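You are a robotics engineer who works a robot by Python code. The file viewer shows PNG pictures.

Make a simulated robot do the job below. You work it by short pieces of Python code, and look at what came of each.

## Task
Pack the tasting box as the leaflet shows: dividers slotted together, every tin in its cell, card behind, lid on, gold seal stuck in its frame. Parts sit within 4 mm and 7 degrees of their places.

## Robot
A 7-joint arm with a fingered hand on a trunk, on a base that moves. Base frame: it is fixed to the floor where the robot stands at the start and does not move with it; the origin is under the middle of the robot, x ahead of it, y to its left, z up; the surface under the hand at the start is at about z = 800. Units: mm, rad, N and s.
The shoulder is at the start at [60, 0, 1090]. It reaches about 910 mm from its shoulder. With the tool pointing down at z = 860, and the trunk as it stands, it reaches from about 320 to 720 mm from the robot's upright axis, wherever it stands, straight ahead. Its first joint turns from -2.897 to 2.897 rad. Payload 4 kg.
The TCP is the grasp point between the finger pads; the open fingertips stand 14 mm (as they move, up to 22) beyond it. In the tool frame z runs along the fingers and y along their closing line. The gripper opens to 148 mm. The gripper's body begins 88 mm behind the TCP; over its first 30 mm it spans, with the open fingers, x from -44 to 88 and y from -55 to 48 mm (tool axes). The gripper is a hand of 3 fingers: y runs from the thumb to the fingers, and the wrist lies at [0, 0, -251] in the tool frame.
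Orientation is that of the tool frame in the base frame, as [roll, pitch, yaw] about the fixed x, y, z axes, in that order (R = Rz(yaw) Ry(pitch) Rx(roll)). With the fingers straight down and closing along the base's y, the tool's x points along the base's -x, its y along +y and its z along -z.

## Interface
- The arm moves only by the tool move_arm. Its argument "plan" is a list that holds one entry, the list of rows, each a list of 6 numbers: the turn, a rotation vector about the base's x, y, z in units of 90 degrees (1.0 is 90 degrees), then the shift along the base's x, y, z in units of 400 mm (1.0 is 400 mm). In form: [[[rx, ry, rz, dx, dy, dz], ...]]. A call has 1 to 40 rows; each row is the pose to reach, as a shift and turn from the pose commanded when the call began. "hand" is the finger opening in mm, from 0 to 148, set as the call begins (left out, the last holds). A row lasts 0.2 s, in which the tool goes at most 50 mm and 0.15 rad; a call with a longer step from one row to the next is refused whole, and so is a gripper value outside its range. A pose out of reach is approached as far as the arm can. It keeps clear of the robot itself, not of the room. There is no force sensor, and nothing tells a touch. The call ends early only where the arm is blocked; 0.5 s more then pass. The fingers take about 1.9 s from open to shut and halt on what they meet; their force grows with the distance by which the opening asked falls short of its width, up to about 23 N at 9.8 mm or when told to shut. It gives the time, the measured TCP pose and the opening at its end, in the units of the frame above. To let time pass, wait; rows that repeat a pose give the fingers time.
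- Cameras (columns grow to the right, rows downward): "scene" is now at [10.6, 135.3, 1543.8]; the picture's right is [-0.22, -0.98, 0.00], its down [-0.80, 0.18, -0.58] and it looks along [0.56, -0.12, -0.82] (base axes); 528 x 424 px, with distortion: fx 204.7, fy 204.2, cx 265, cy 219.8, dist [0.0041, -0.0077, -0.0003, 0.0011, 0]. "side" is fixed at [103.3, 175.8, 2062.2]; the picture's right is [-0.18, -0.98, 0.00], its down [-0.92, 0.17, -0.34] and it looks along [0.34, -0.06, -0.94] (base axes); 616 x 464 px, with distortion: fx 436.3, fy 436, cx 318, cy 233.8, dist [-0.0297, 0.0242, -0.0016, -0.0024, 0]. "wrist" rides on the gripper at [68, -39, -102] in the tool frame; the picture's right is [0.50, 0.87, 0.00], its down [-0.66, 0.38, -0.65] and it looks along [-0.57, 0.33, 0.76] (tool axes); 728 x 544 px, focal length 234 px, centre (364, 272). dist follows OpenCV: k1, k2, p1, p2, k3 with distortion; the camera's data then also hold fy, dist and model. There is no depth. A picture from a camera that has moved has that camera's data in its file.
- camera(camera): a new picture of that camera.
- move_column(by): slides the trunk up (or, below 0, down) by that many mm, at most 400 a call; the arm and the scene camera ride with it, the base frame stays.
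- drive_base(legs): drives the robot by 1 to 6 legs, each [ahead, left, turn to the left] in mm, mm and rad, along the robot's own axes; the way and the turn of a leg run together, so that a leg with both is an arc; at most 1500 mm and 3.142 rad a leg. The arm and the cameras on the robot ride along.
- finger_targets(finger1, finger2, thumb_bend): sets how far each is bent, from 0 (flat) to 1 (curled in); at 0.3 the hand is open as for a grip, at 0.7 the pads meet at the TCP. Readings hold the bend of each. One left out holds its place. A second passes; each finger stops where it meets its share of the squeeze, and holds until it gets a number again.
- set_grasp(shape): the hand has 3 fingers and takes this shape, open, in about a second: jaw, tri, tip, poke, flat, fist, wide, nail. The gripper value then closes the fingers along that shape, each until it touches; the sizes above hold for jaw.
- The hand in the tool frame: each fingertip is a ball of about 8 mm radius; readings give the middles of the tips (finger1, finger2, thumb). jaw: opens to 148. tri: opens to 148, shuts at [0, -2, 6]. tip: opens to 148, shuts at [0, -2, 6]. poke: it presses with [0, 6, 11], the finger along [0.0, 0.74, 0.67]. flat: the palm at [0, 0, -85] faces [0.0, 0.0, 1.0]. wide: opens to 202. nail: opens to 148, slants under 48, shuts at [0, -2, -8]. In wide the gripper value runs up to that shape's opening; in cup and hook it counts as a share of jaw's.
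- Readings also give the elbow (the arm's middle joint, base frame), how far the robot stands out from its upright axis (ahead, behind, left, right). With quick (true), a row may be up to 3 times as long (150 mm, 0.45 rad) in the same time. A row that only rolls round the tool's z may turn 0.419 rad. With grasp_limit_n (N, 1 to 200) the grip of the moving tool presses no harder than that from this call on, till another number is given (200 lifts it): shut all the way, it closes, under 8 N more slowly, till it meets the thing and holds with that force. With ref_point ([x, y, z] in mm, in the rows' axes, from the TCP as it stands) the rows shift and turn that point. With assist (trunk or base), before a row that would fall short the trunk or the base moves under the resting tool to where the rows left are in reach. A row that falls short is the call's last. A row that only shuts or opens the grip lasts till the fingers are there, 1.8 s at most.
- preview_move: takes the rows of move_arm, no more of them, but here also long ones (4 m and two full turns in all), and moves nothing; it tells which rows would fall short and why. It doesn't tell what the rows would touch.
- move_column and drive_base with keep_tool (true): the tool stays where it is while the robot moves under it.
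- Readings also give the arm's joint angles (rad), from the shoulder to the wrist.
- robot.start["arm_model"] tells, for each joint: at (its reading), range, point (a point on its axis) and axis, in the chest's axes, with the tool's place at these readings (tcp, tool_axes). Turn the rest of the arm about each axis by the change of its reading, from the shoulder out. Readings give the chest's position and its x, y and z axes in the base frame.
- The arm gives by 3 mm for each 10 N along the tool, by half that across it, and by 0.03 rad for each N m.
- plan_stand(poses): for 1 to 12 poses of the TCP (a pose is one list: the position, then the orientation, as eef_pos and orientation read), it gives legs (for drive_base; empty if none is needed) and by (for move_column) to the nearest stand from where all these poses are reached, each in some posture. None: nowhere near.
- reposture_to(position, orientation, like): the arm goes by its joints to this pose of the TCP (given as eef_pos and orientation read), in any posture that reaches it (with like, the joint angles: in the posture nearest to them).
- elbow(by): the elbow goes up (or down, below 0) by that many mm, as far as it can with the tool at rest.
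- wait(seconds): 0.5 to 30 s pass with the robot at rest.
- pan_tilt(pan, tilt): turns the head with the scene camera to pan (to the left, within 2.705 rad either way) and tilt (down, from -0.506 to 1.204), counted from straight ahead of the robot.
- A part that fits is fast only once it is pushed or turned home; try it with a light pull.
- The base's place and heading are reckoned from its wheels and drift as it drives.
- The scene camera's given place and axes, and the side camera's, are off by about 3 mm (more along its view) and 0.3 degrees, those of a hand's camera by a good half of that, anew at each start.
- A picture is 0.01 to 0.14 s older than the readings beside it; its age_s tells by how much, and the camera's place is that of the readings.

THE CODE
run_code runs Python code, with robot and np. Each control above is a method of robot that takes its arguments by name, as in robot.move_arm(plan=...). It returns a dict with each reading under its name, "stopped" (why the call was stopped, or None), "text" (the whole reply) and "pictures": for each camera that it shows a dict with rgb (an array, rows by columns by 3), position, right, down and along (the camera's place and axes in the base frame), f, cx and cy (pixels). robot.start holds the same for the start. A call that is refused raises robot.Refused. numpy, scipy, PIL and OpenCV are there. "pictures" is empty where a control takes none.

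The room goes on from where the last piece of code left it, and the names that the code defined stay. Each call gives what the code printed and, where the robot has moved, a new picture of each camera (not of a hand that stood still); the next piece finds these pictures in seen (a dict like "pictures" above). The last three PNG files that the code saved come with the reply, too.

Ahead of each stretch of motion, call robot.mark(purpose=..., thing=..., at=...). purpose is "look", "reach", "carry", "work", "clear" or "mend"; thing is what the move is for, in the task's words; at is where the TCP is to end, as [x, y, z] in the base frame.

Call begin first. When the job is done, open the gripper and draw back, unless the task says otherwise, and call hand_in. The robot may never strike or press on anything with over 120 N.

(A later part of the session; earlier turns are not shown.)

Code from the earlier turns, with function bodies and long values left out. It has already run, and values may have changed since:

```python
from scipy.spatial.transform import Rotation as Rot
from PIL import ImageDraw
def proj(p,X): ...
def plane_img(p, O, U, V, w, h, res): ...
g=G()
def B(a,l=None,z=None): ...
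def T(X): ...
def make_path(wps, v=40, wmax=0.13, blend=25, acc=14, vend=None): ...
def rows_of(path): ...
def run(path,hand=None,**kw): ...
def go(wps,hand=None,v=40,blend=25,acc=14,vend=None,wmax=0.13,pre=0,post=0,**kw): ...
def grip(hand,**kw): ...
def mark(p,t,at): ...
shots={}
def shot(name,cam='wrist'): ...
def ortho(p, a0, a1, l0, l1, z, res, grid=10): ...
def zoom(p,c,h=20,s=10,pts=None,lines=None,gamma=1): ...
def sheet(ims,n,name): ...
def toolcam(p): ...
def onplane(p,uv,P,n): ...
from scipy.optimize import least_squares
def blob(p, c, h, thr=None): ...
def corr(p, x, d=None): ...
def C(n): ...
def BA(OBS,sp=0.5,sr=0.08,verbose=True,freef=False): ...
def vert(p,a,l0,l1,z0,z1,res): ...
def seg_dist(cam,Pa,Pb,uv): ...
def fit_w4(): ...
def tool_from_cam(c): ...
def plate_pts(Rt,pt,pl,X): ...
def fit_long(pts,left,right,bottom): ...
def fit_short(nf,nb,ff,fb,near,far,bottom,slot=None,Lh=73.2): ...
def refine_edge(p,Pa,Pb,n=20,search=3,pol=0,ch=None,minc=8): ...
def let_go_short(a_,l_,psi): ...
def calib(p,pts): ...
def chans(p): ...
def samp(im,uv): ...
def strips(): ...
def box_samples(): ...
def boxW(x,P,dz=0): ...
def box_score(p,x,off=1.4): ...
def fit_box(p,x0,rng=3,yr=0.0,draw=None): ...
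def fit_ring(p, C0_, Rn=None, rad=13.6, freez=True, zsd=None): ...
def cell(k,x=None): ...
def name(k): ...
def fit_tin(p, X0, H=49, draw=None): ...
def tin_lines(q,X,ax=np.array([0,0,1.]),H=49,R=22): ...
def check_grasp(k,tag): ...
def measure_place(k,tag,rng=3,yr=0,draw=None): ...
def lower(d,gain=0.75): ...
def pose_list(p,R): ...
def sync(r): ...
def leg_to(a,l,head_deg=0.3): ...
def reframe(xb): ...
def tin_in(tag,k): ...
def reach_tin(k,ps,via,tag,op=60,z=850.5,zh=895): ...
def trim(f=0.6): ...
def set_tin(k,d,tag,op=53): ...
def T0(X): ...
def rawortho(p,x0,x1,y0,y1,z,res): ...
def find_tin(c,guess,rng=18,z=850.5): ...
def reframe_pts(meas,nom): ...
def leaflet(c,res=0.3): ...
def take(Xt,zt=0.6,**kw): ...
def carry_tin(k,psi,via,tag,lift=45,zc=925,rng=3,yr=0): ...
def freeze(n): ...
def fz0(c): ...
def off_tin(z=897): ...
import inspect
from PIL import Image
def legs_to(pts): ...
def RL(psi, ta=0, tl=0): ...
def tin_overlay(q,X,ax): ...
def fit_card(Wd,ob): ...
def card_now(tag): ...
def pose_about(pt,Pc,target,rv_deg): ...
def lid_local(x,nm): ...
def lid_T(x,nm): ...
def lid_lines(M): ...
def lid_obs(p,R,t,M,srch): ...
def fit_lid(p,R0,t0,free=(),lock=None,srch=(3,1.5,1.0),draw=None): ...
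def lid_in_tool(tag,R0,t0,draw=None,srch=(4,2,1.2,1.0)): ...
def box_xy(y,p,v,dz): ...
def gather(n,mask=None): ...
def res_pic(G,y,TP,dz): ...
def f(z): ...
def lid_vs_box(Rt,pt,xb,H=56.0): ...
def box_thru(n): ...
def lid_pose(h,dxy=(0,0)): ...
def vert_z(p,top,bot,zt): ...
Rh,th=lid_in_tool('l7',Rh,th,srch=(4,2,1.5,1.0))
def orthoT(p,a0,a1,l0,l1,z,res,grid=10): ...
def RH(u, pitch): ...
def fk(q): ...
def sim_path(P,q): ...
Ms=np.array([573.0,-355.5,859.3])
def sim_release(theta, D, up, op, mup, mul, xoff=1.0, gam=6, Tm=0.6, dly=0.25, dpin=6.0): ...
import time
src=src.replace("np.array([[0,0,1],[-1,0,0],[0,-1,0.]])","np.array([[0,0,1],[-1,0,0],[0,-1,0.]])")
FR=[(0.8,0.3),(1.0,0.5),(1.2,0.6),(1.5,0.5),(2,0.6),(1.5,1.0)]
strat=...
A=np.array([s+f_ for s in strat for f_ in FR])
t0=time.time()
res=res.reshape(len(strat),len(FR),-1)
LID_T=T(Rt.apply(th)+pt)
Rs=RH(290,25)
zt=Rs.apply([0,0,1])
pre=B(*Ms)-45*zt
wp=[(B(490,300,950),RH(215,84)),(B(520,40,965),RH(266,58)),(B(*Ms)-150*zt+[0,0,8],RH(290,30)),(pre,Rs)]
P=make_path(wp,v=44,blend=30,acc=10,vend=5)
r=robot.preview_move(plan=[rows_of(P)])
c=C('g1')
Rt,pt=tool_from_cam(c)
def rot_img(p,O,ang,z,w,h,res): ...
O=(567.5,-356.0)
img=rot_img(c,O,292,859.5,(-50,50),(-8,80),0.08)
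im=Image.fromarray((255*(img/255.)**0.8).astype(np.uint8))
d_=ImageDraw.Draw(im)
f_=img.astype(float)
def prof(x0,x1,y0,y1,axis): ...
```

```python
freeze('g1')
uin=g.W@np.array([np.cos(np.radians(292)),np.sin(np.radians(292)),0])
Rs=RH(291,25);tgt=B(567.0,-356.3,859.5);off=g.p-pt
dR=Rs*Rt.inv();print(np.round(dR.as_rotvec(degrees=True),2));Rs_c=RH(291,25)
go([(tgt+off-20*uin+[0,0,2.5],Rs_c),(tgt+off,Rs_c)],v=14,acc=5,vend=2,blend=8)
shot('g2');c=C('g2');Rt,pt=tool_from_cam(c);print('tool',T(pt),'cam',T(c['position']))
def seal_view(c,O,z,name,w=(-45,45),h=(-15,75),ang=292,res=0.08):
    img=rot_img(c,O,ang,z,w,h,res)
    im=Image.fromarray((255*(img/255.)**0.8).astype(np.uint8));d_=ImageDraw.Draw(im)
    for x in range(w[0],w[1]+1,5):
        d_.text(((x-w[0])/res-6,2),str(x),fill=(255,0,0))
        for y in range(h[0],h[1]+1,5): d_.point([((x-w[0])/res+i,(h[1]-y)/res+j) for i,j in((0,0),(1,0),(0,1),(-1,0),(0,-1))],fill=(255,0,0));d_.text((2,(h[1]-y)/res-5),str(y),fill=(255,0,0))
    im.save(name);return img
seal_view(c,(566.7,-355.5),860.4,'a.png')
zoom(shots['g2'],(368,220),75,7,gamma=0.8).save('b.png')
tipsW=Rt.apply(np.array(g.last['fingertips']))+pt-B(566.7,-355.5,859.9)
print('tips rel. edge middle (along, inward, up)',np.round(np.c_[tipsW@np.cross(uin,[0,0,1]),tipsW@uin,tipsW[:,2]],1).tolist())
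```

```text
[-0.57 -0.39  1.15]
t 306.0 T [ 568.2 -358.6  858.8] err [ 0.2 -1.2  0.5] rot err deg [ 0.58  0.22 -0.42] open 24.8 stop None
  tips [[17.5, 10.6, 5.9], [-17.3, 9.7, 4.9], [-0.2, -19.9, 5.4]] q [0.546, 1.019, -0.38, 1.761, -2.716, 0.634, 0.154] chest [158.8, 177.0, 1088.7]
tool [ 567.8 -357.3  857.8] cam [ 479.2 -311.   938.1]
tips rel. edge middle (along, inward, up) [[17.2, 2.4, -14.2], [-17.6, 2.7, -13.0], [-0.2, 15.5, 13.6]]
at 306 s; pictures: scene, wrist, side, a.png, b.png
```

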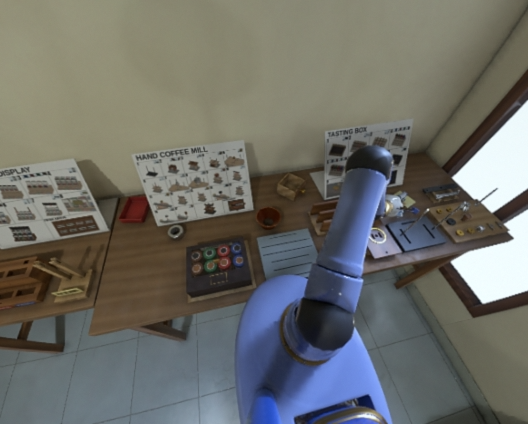

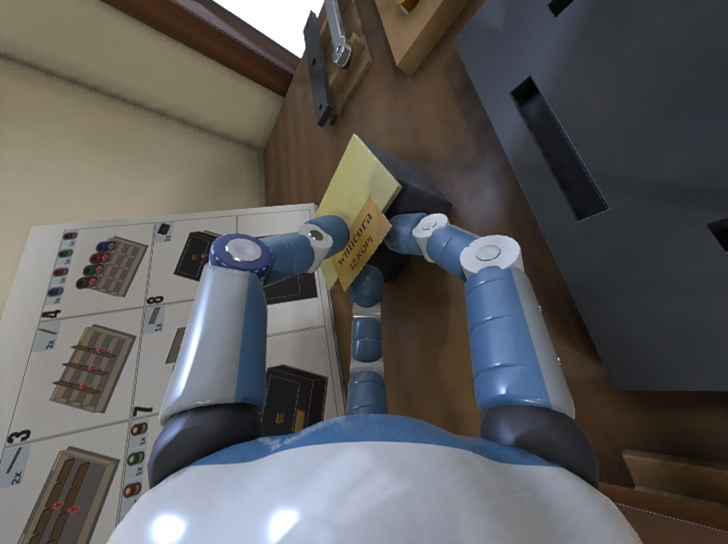

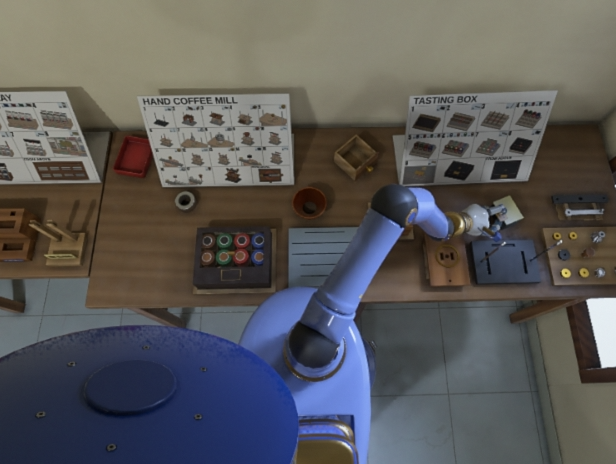

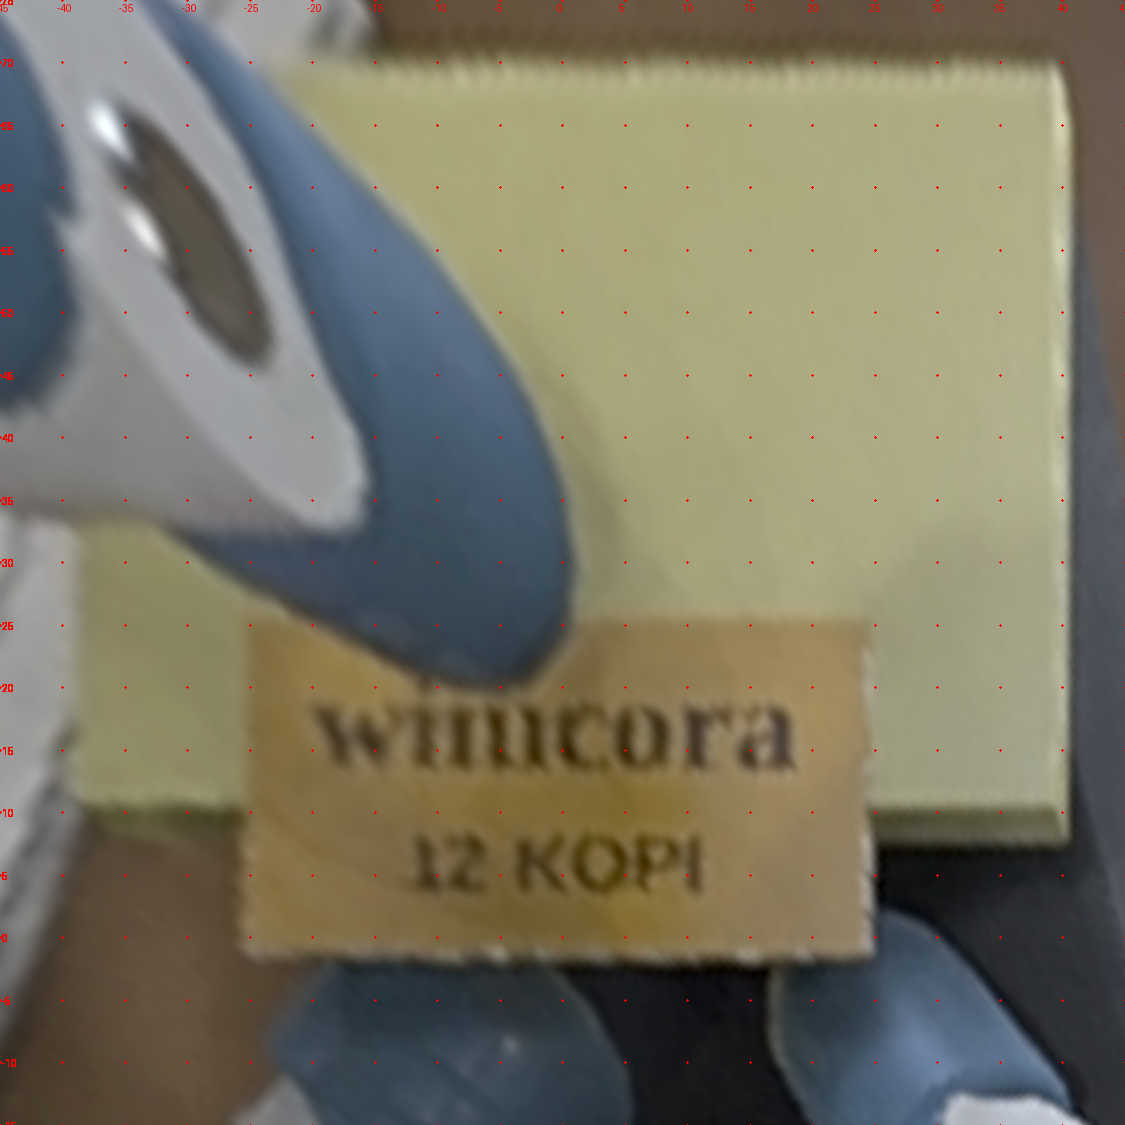

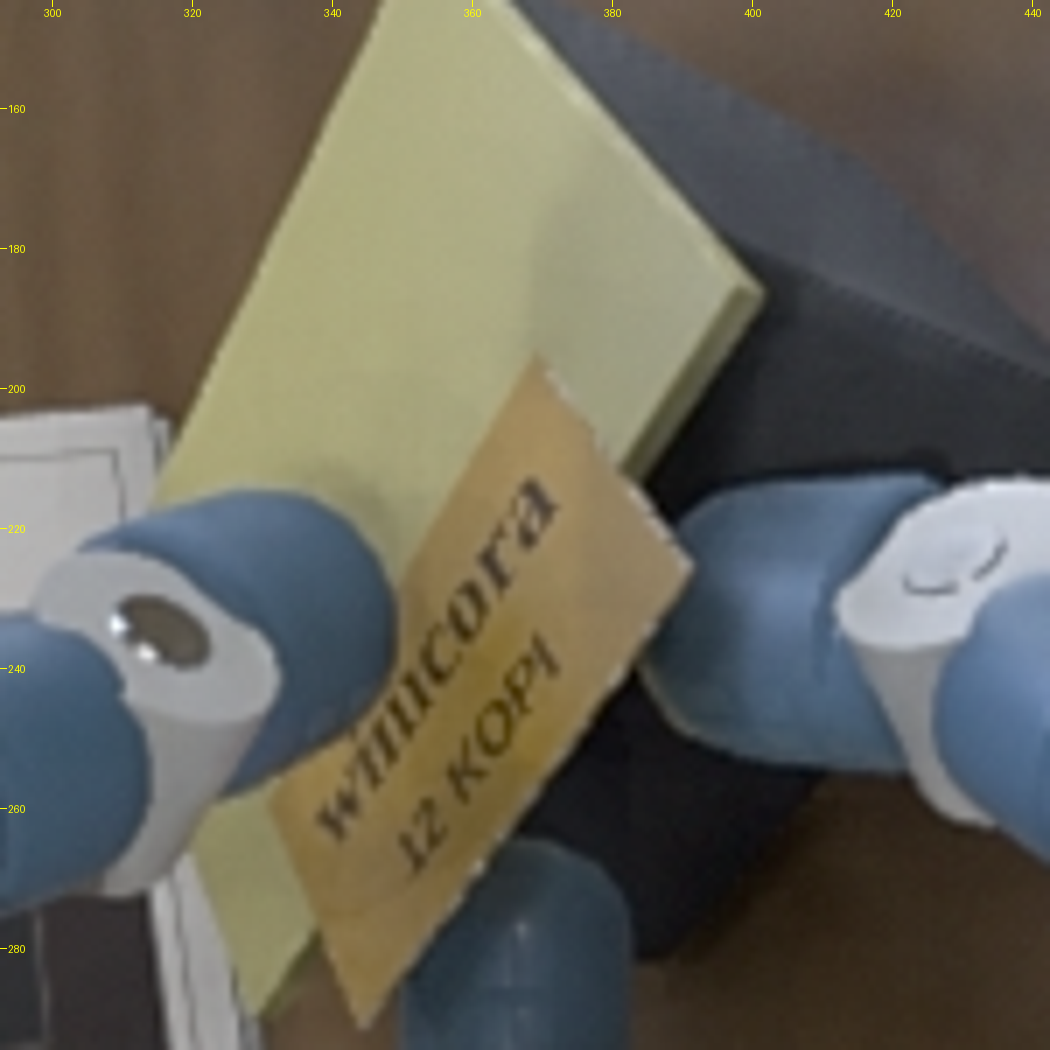

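```python
go([(g.p-1.5*uin+[0,0,1.4],g.R)],v=2,acc=2,post=1)
shot('g3');c=C('g3');Rt,pt=tool_from_cam(c);print('tool',T(pt))
img=seal_view(c,(566.7,-355.5),860.4,'a.png',w=(-45,45),h=(-15,35))
tipsW=Rt.apply(np.array(g.last['fingertips']))+pt-B(566.7,-355.5,859.9)
print('tips rel. edge middle (along, inward, up)',np.round(np.c_[tipsW@np.cross(uin,[0,0,1]),tipsW@uin,tipsW[:,2]],1).tolist())
```

```text
t 306.6 T [ 569.4 -356.8  859.5] err [ 1.9 -0.8 -0.2] rot err deg [ 0.45  0.23 -0.31] open 24.8 stop None
  tips [[17.5, 10.6, 5.9], [-17.3, 9.7, 4.9], [-0.2, -19.9, 5.4]] q [0.543, 1.012, -0.382, 1.77, -2.717, 0.635, 0.154] chest [158.8, 177.1, 1088.7]
tool [ 565.9 -355.1  859.9]
tips rel. edge middle (along, inward, up) [[18.2, -0.3, -12.0], [-16.6, -0.1, -10.9], [0.7, 12.8, 15.7]]
at 307 s; pictures: scene, wrist, side, a.png
```

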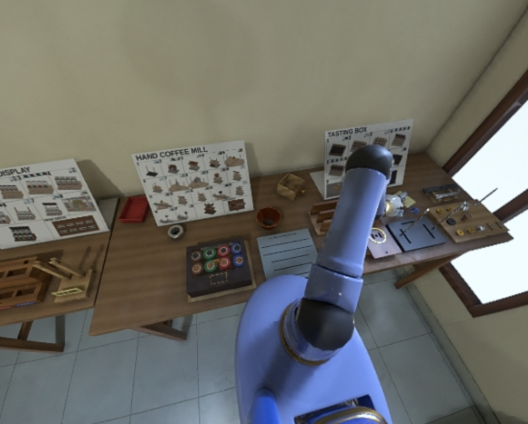

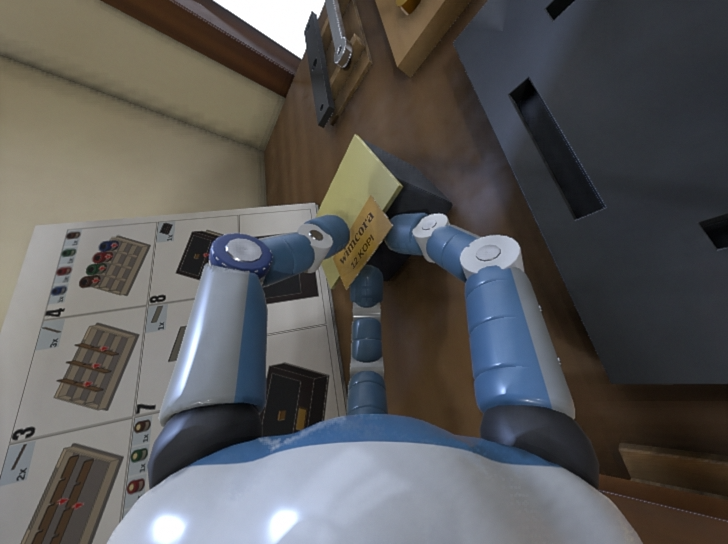

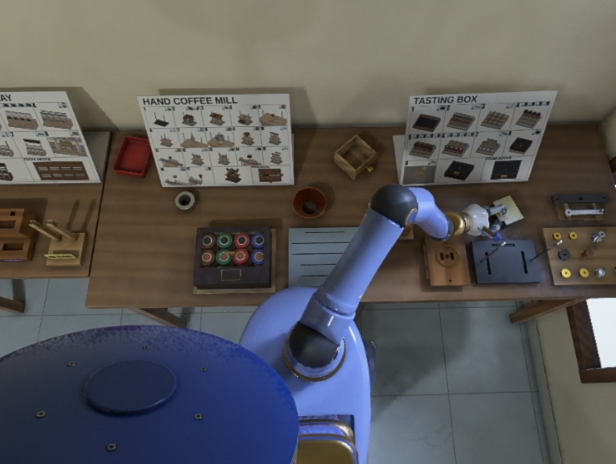

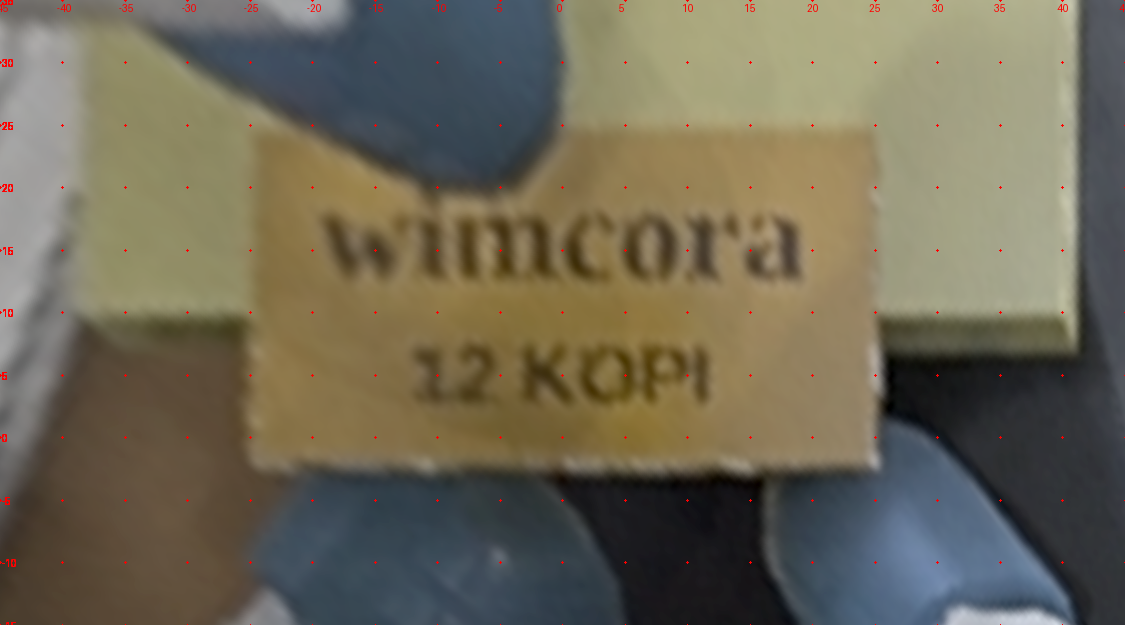

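```python
grip(0,grasp_limit_n=200)
shot('g4')
mark('work','gold seal',g.p+[0,0,22])
go([(g.p+0.8*uin+[0,0,8],g.R),(g.p-4*uin+[0,0,22],g.R)],v=5,acc=2,vend=3,blend=3)
shot('g5');c=C('g5');Rt,pt=tool_from_cam(c);print('tool',T(pt))
sheet([zoom(shots[n],(368,230),70,6,gamma=0.8) for n in ('g4','g5')],2,'b.png')
```

```text
t 308.1 T [ 569.6 -357.2  859.4] err [ 2.2 -1.2 -0.3] rot err deg [ 0.5   0.13 -0.37] open 0.7 stop None
  tips [[6.2, 2.5, 6.3], [-5.7, 3.9, 5.3], [0.2, -8.7, 5.3]] q [0.543, 1.012, -0.382, 1.768, -2.716, 0.635, 0.154] chest [158.9, 176.9, 1088.6]
t 310.1 T [ 567.7 -351.5  883.2] err [1.8 0.8 1.5] rot err deg [ 0.69  0.26 -0.37] open 0.8 stop None
  tips [[5.3, 4.2, 5.7], [-5.1, 4.3, 5.4], [-0.3, -7.2, 4.6]] q [0.527, 0.948, -0.393, 1.812, -2.714, 0.613, 0.134] chest [158.9, 176.9, 1088.6]
tool [ 565.3 -350.2  882.8]
at 310 s; pictures: scene, wrist, side, b.png
```

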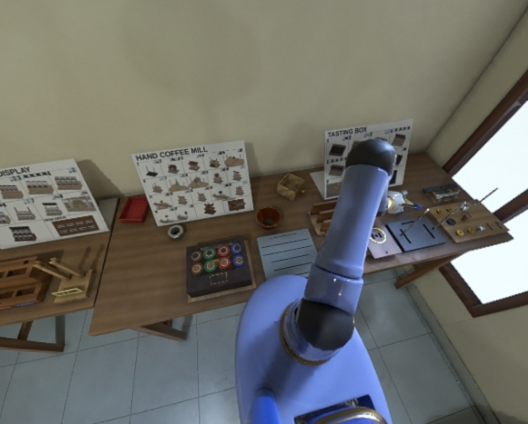

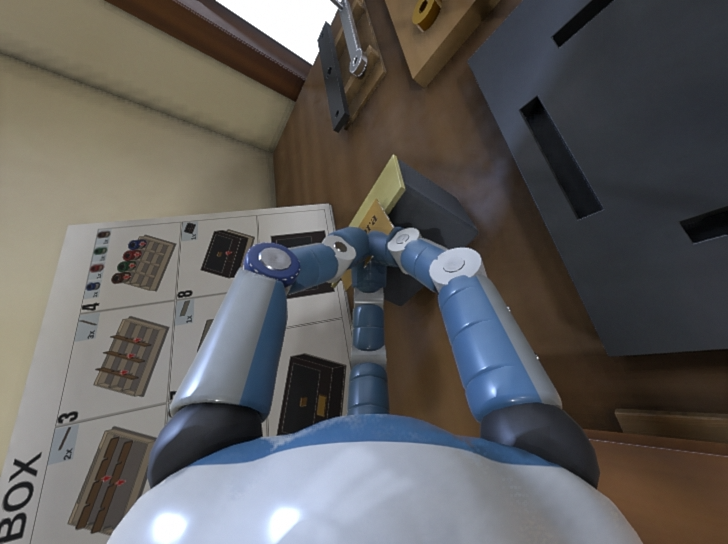

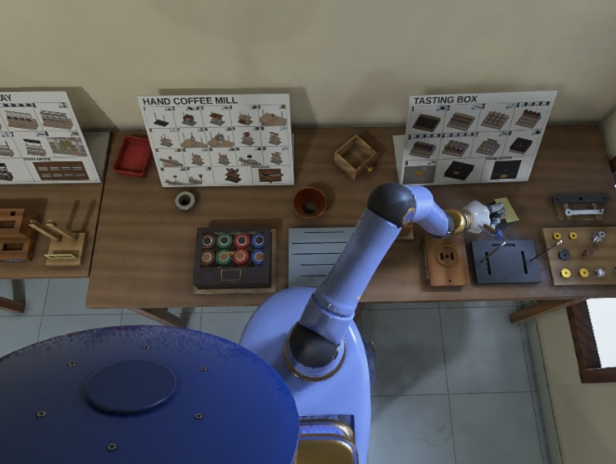

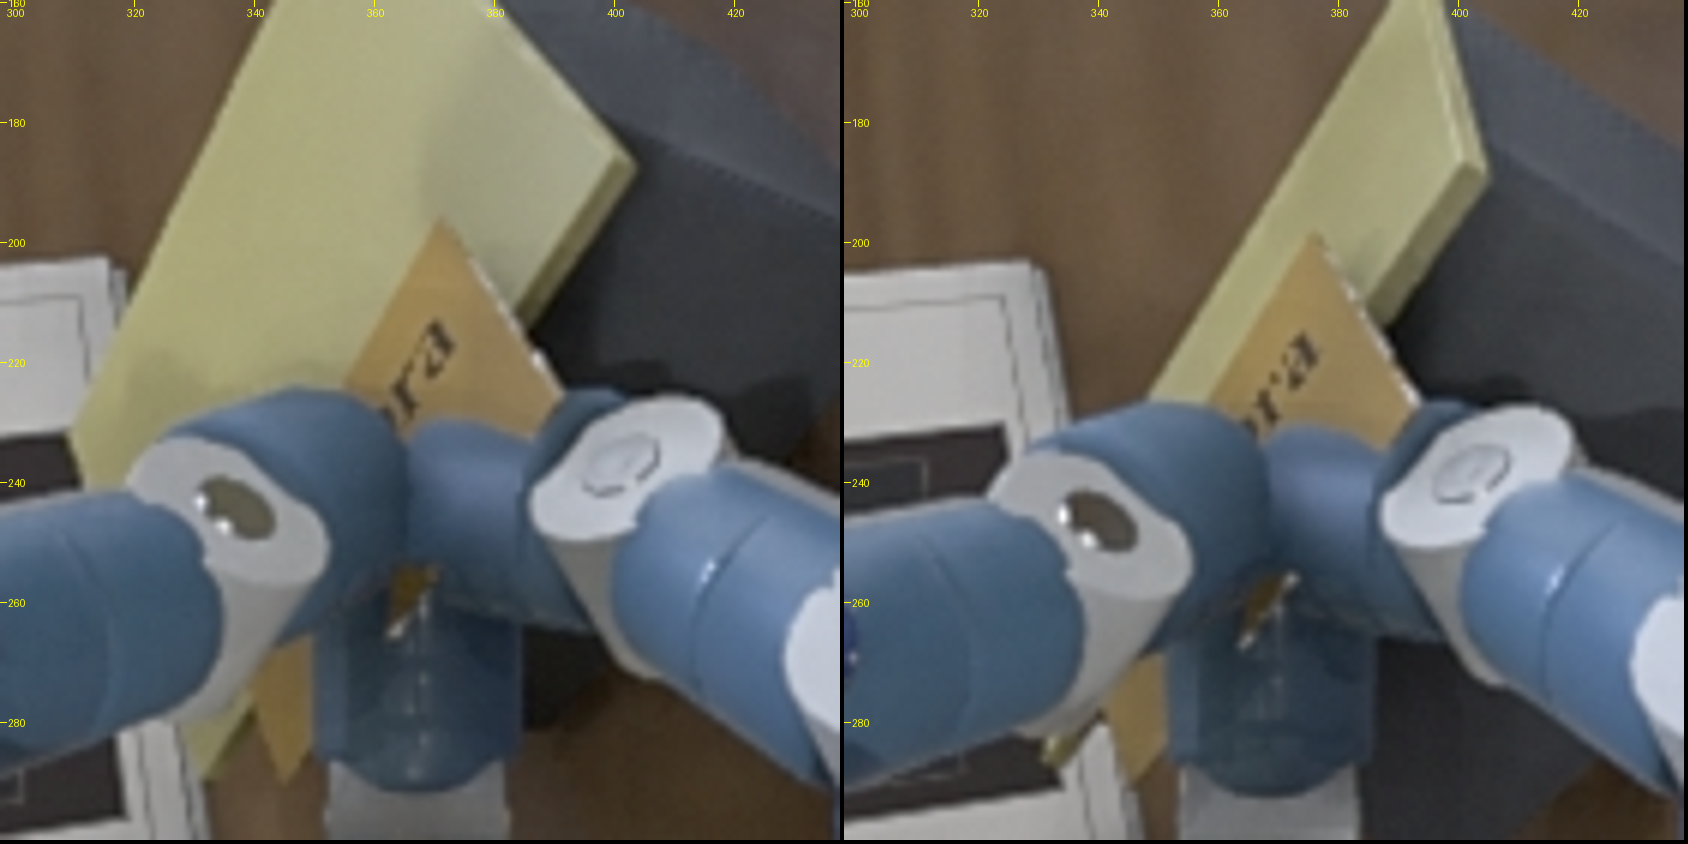

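```python
sheet([zoom(shots[n],(400,225),90,5,gamma=0.6) for n in ('g4','g5')],2,'a.png')
sheet([zoom(shots[n],cc,25,12,gamma=0.7) for n in ('g4','g5') for cc in ((388,200),(345,275),(375,245))],3,'b.png')
s2=seen['scene']['rgb'];s=seen['side']['rgb']
sheet([Image.fromarray(s2[180:230,380:430]).resize((800,800),Image.BICUBIC),Image.fromarray(s[185:235,482:532]).resize((800,800),Image.BICUBIC)],2,'c.png')
```

```text
at 310 s; pictures: a.png, b.png, c.png
```

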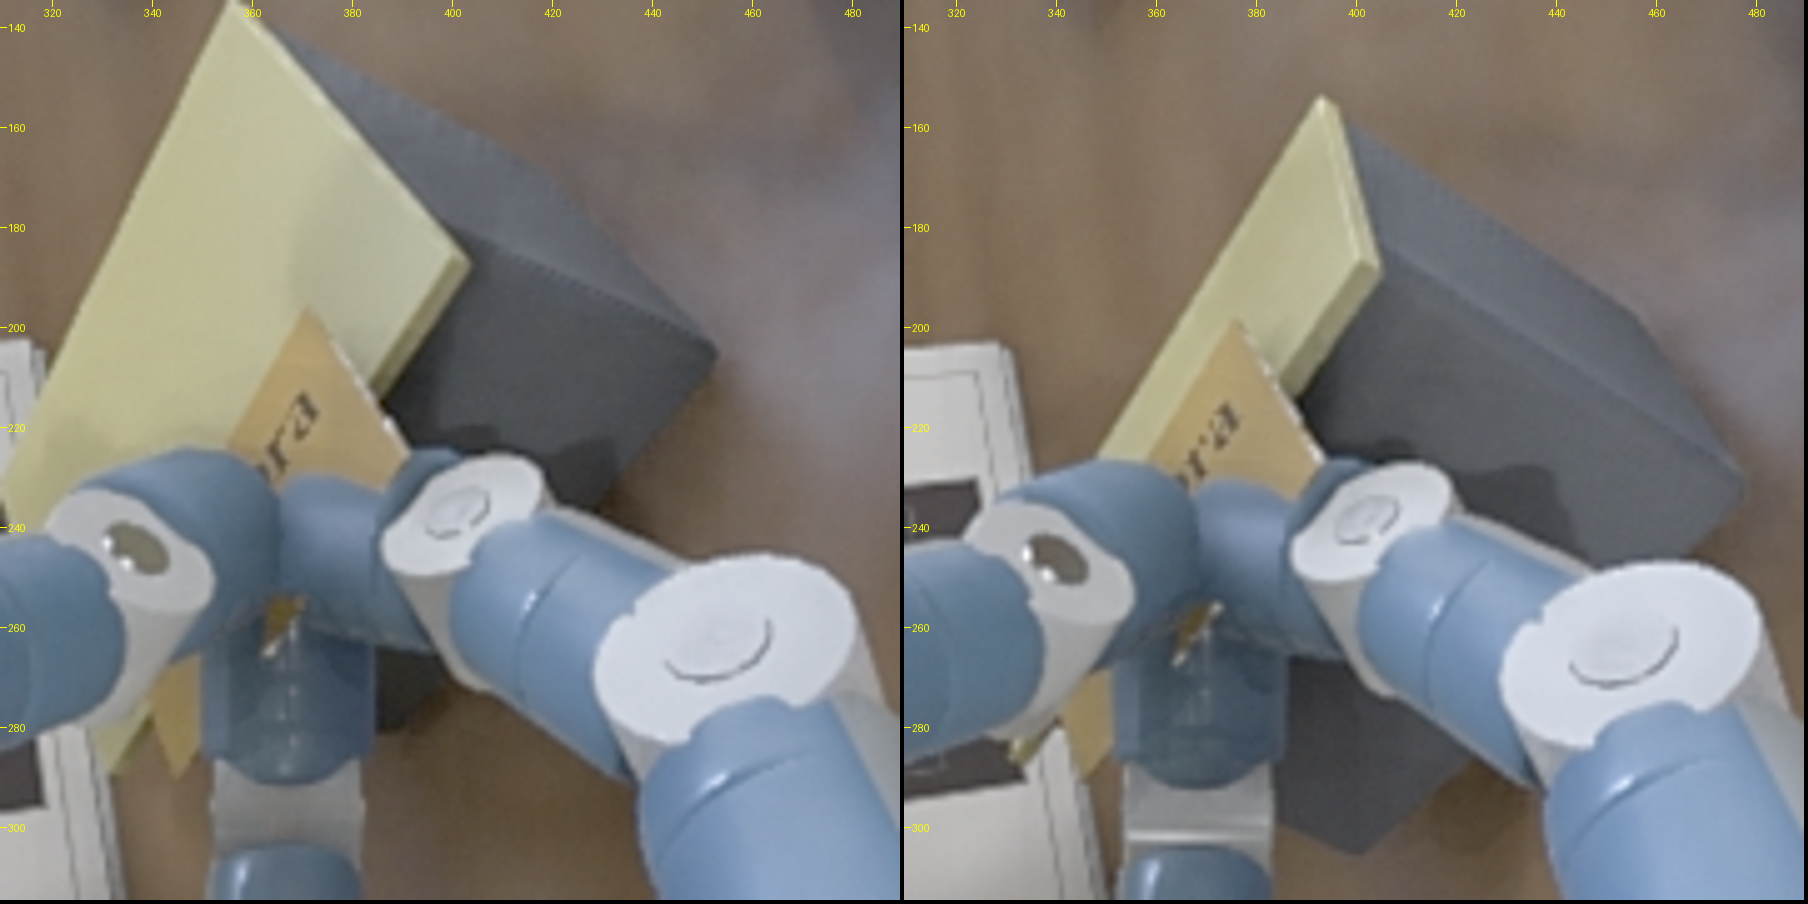

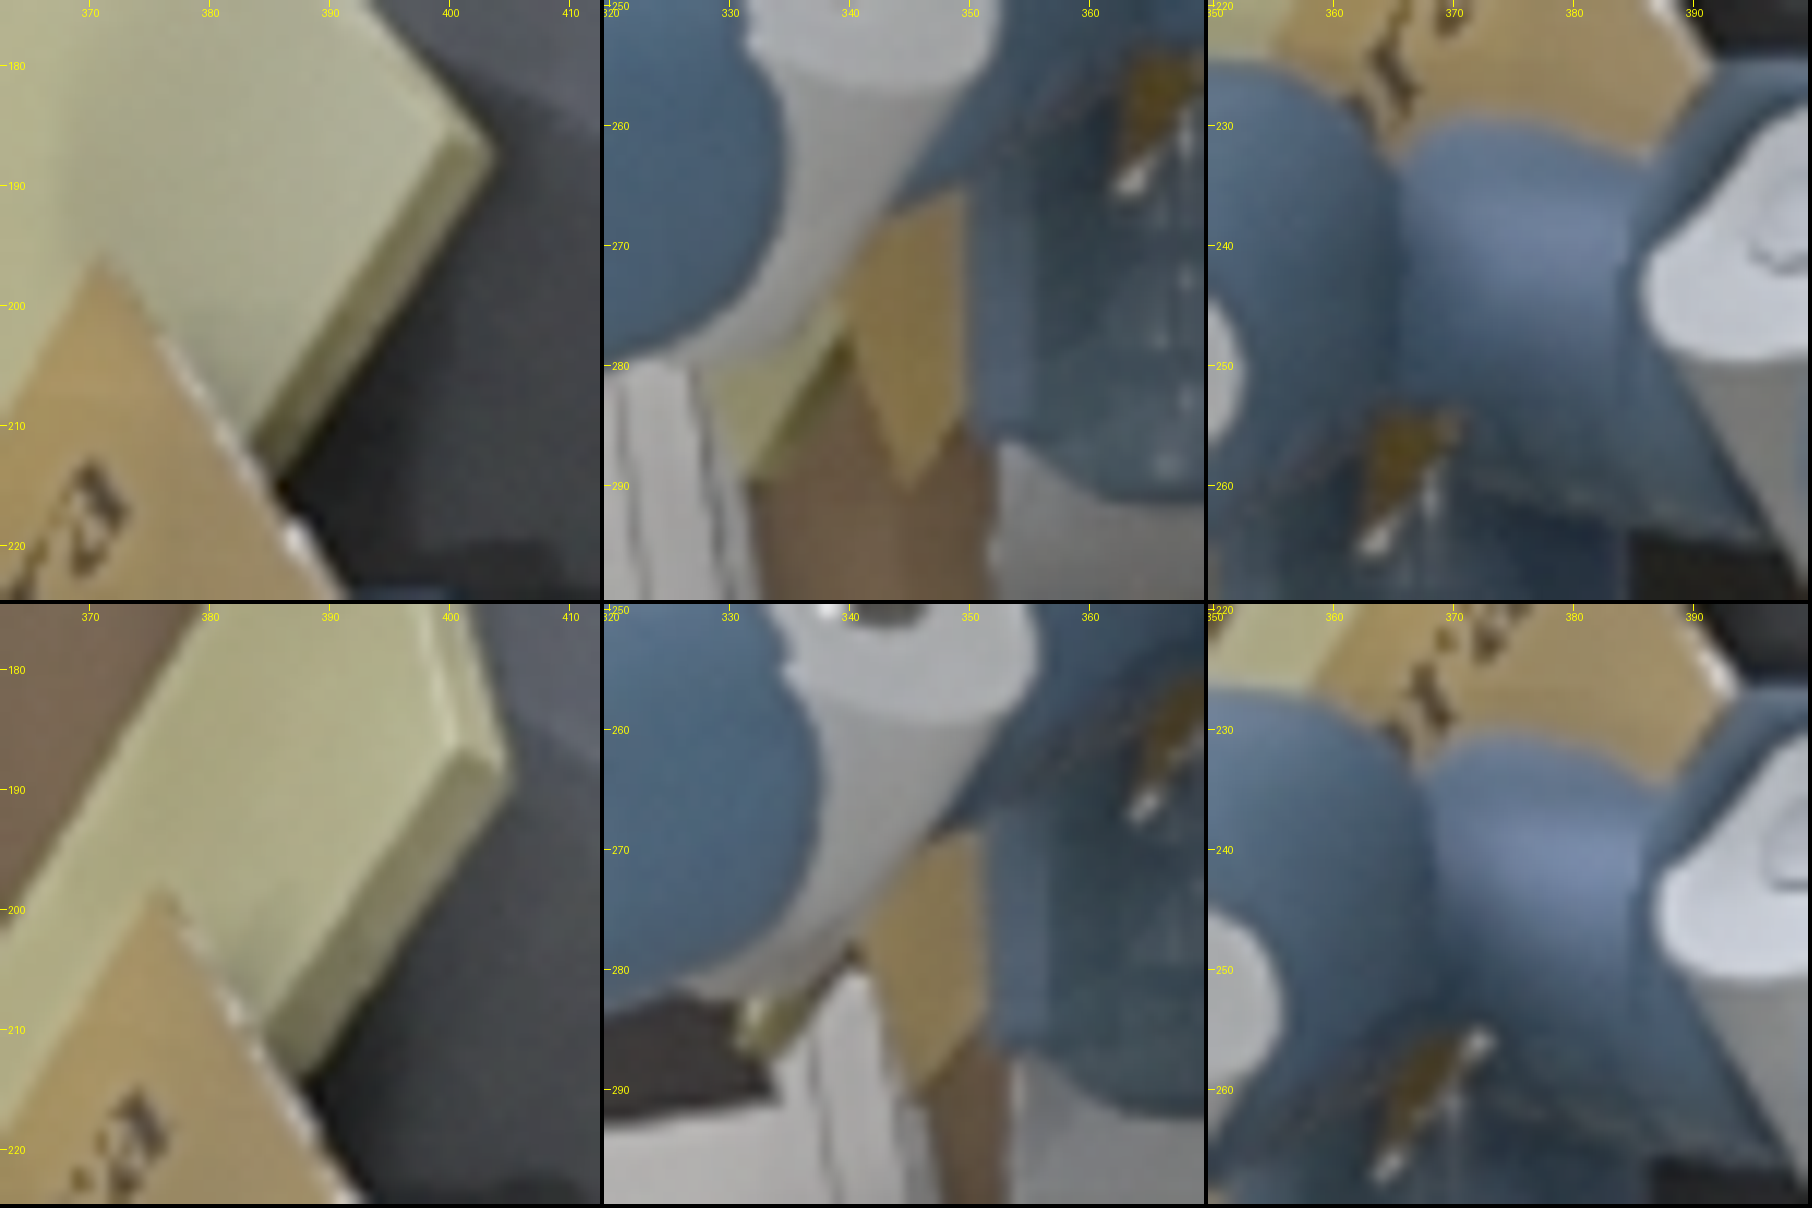

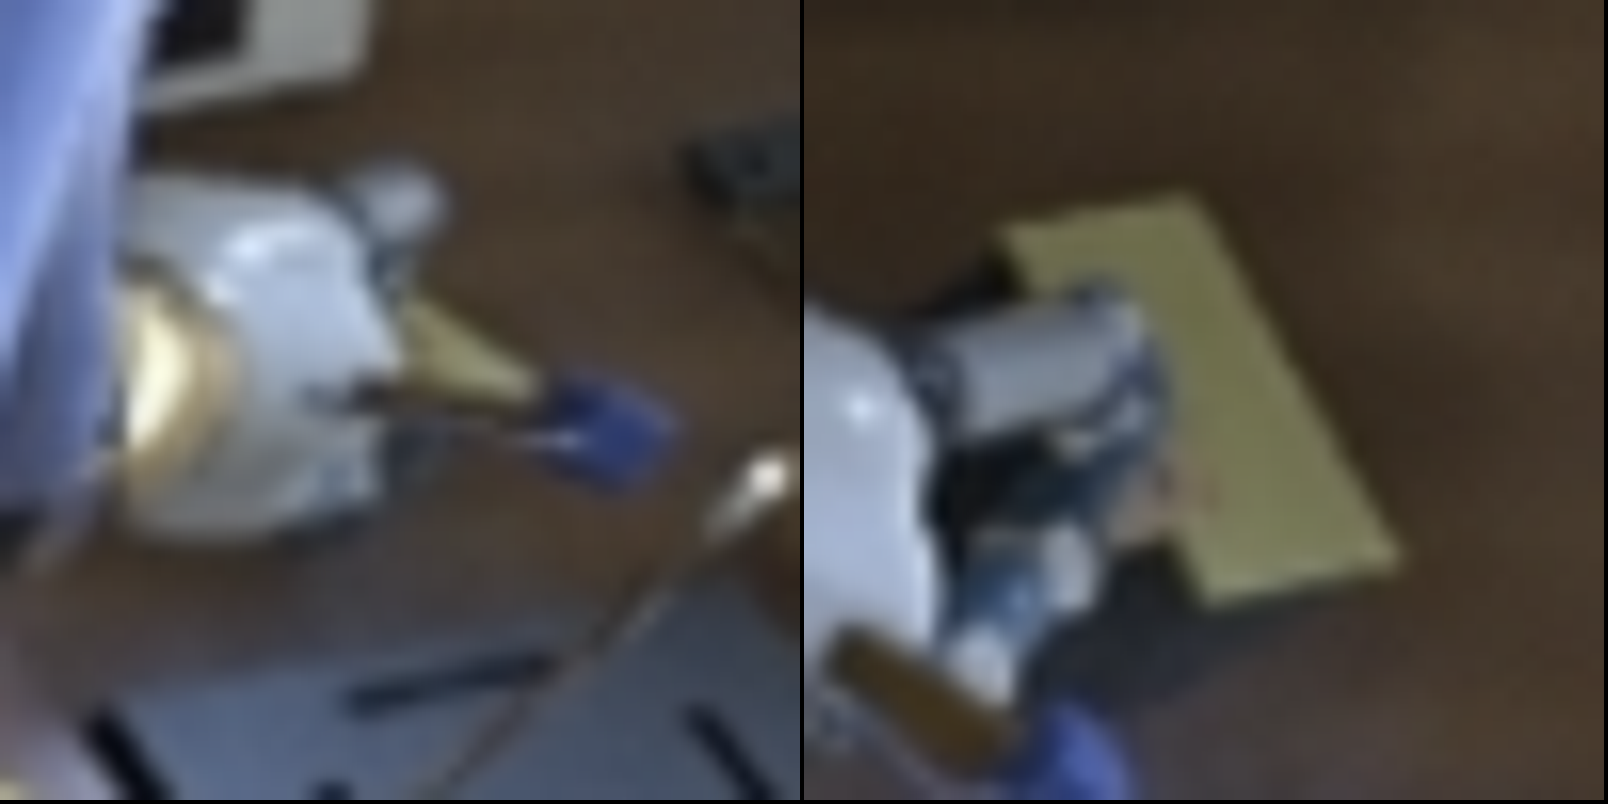

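```python
def fit_pose(cam,pts,lines,R0,t0,extra=0):
    def f(z):
        R=Rot.from_rotvec(np.radians(z[3:6]))*R0;t=t0+z[:3];W_=lambda X:R.apply(X)+t;r=[]
        for X,uv in pts: r+=list(proj(cam,W_(X))[0]-uv)
        for A_,B_,uvs in lines: r+=list(seg_dist(cam,W_(A_),W_(B_),uvs))
        return np.array(r)
    s_=least_squares(f,np.zeros(6));cov=np.linalg.inv(s_.jac.T@s_.jac)*0.15
    return Rot.from_rotvec(np.radians(s_.x[3:]))*R0,t0+s_.x[:3],np.round(s_.fun,1),np.round(np.sqrt(np.diag(cov)),1)
Rb0=Rot.from_matrix(np.c_[np.cross(uin,[0,0,1]),uin,[0,0,1]]);E0=B(566.7,-355.5,860.4)
BO={'g4':[((40,0,0),(400.3,185.8)),((40,0,-3),(403.8,187.3)),((40,60,0),(355.5,134.5)),((-40,0,0),(331.3,289.3)),((-40,60,0),(309,232)),((40,9,-60),(453,205.5)),((40,60,-60),(418,168.5)),((-40,9,-60),(386,281))],
'g5':[((40,0,0),(401.2,186.3)),((40,0,-3),(405.3,189)),((40,60,0),(393,153)),((-40,0,0),(330.5,286.5)),((40,9,-60),(478,231)),((40,60,-60),(456,198)),((-40,9,-60),(400,305.5))]}
def seal_obs(ir,ol,re,ie,le,oe):
    return [((25,26,0),ir),((-25,0,0),ol)],[((25,0,0),(25,26,0),re),((-25,26,0),(25,26,0),ie),((-25,0,0),(-25,26,0),le),((-25,0,-.5),(25,0,-.5),oe)]
SO={'g4':seal_obs((371,195.7),(345,290.5),[(390.8,225),(381,211)],[(355,224.5)],[(340.5,279)],[(363,265.5),(369,257.5),(349.7,284)]),
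'g5':seal_obs((375.7,197.8),(345.5,290.3),[(393.2,226.5),(384,211.5)],[(358.3,226.3)],[(341.5,279)],[(364.2,266.8),(372.5,256.3),(351.5,283.8)])}
tips={'g4':np.array([[6.2, 2.5, 6.3], [-5.7, 3.9, 5.3], [0.2, -8.7, 5.3]]),'g5':np.array(g.last['fingertips'])}
for n in ('g4','g5'):
    c=C(n);Rt,pt=tool_from_cam(c);tw=Rt.apply(tips[n])+pt
    R,t,r,sd=fit_pose(c,BO[n],[],Rb0,E0+12*uin-[0,0,1]);Rblk,tblk=R,t
    print(n,'block',np.round(Rb0.inv().apply(t-E0),1),np.round((Rb0.inv()*R).as_rotvec(degrees=True),1),r,sd)
    print('   tips in liner frame',np.round(R.inv().apply(tw-t),1).tolist(),'feet (inward,z)',np.round(Rb0.inv().apply(R.apply([[40,60,-60],[-40,60,-60],[0,9,-60],[0,34.5,-30]])+t-E0)+[0,0,860.4],1).tolist())
    R,t,r,sd=fit_pose(c,*SO[n],Rb0,E0+(pt-B(565.9,-355.1,859.9)))
    print(n,'seal',np.round(Rb0.inv().apply(t-E0),1),np.round((Rb0.inv()*R).as_rotvec(degrees=True),1),r,sd)
    print('   tips in seal frame',np.round(R.inv().apply(tw-t),1).tolist(),'seal edges in liner frame',np.round(Rblk.inv().apply(R.apply([[0,0,0],[0,26,0]])+t-tblk),1).tolist())
```

```text
g4 block [-0.7 12.1 -1.7] [ 0.   0.6 -0.3] [-0.3  0.1  0.3  0.4  0.4  0.5 -0.7 -1.1 -0.4 -0.8  1.1  0.1 -2.  -0.4
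  1.6  1. ] [0.2 0.2 0.3 0.2 0.1 0.1]
   tips in liner frame [[7.7, -7.8, -3.0], [-4.2, -9.1, -4.0], [1.6, -3.8, 7.4]] feet (inward,z) [[39.0, 71.9, 798.2], [-41.0, 72.3, 799.1], [-1.3, 21.1, 798.7], [-0.9, 46.6, 828.7]]
g4 seal [-0.1 -2.1  1.6] [-3.4 -0.5  0.4] [ 0.2  0.2 -0.1 -0.   0.1 -0.2  0.4 -0.1 -0.   0.3 -0.4] [0.4 0.4 0.5 0.8 0.6 0.7]
   tips in seal frame [[6.9, 6.7, -6.1], [-5.0, 5.6, -7.0], [1.1, 10.1, 4.7]] seal edges in liner frame [[0.7, -14.2, 3.4], [0.4, 11.8, 1.8]]
g5 block [-2.   8.4 19.6] [-26.6   0.9  -2. ] [-0.4 -0.2  0.4  0.2 -1.   0.6  0.3 -1.3  1.1  0.8 -0.4 -0.6 -0.1  0.4] [0.2 0.3 0.3 0.2 0.1 0.2]
   tips in liner frame [[7.1, -7.8, -7.7], [-3.3, -8.2, -7.9], [1.3, -9.1, 3.6]] feet (inward,z) [[38.3, 33.6, 799.2], [-41.6, 36.6, 799.8], [-3.1, -10.4, 822.3], [-1.7, 25.8, 837.7]]
g5 seal [-1.7 -7.5 22.6] [-6.   0.9 -0.7] [ 0.2  0.2 -0.   0.3  0.  -0.1  0.5 -0.3 -0.1  0.2  0.1] [0.4 0.4 0.6 0.7 0.6 0.7]
   tips in seal frame [[6.4, 6.0, -5.8], [-4.0, 5.8, -5.9], [0.7, 8.9, 5.3]] seal edges in liner frame [[0.8, -15.6, -4.4], [0.2, 8.8, 4.7]]
at 310 s; pictures: none, as the robot has not moved
```

```python
shot('g6');c=C('g6');Rt,pt=tool_from_cam(c);print('tool',T(pt))
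sheet([zoom(shots[n],(400,225),90,5,gamma=0.6) for n in ('g5','g6')],2,'a.png')
sheet([zoom(shots[n],cc,25,12,gamma=0.7) for n in ('g5','g6') for cc in ((388,200),(345,275),(375,245))],3,'b.png')
```

```text
tool [ 565.3 -350.2  882.8]
at 310 s; pictures: a.png, b.png
```

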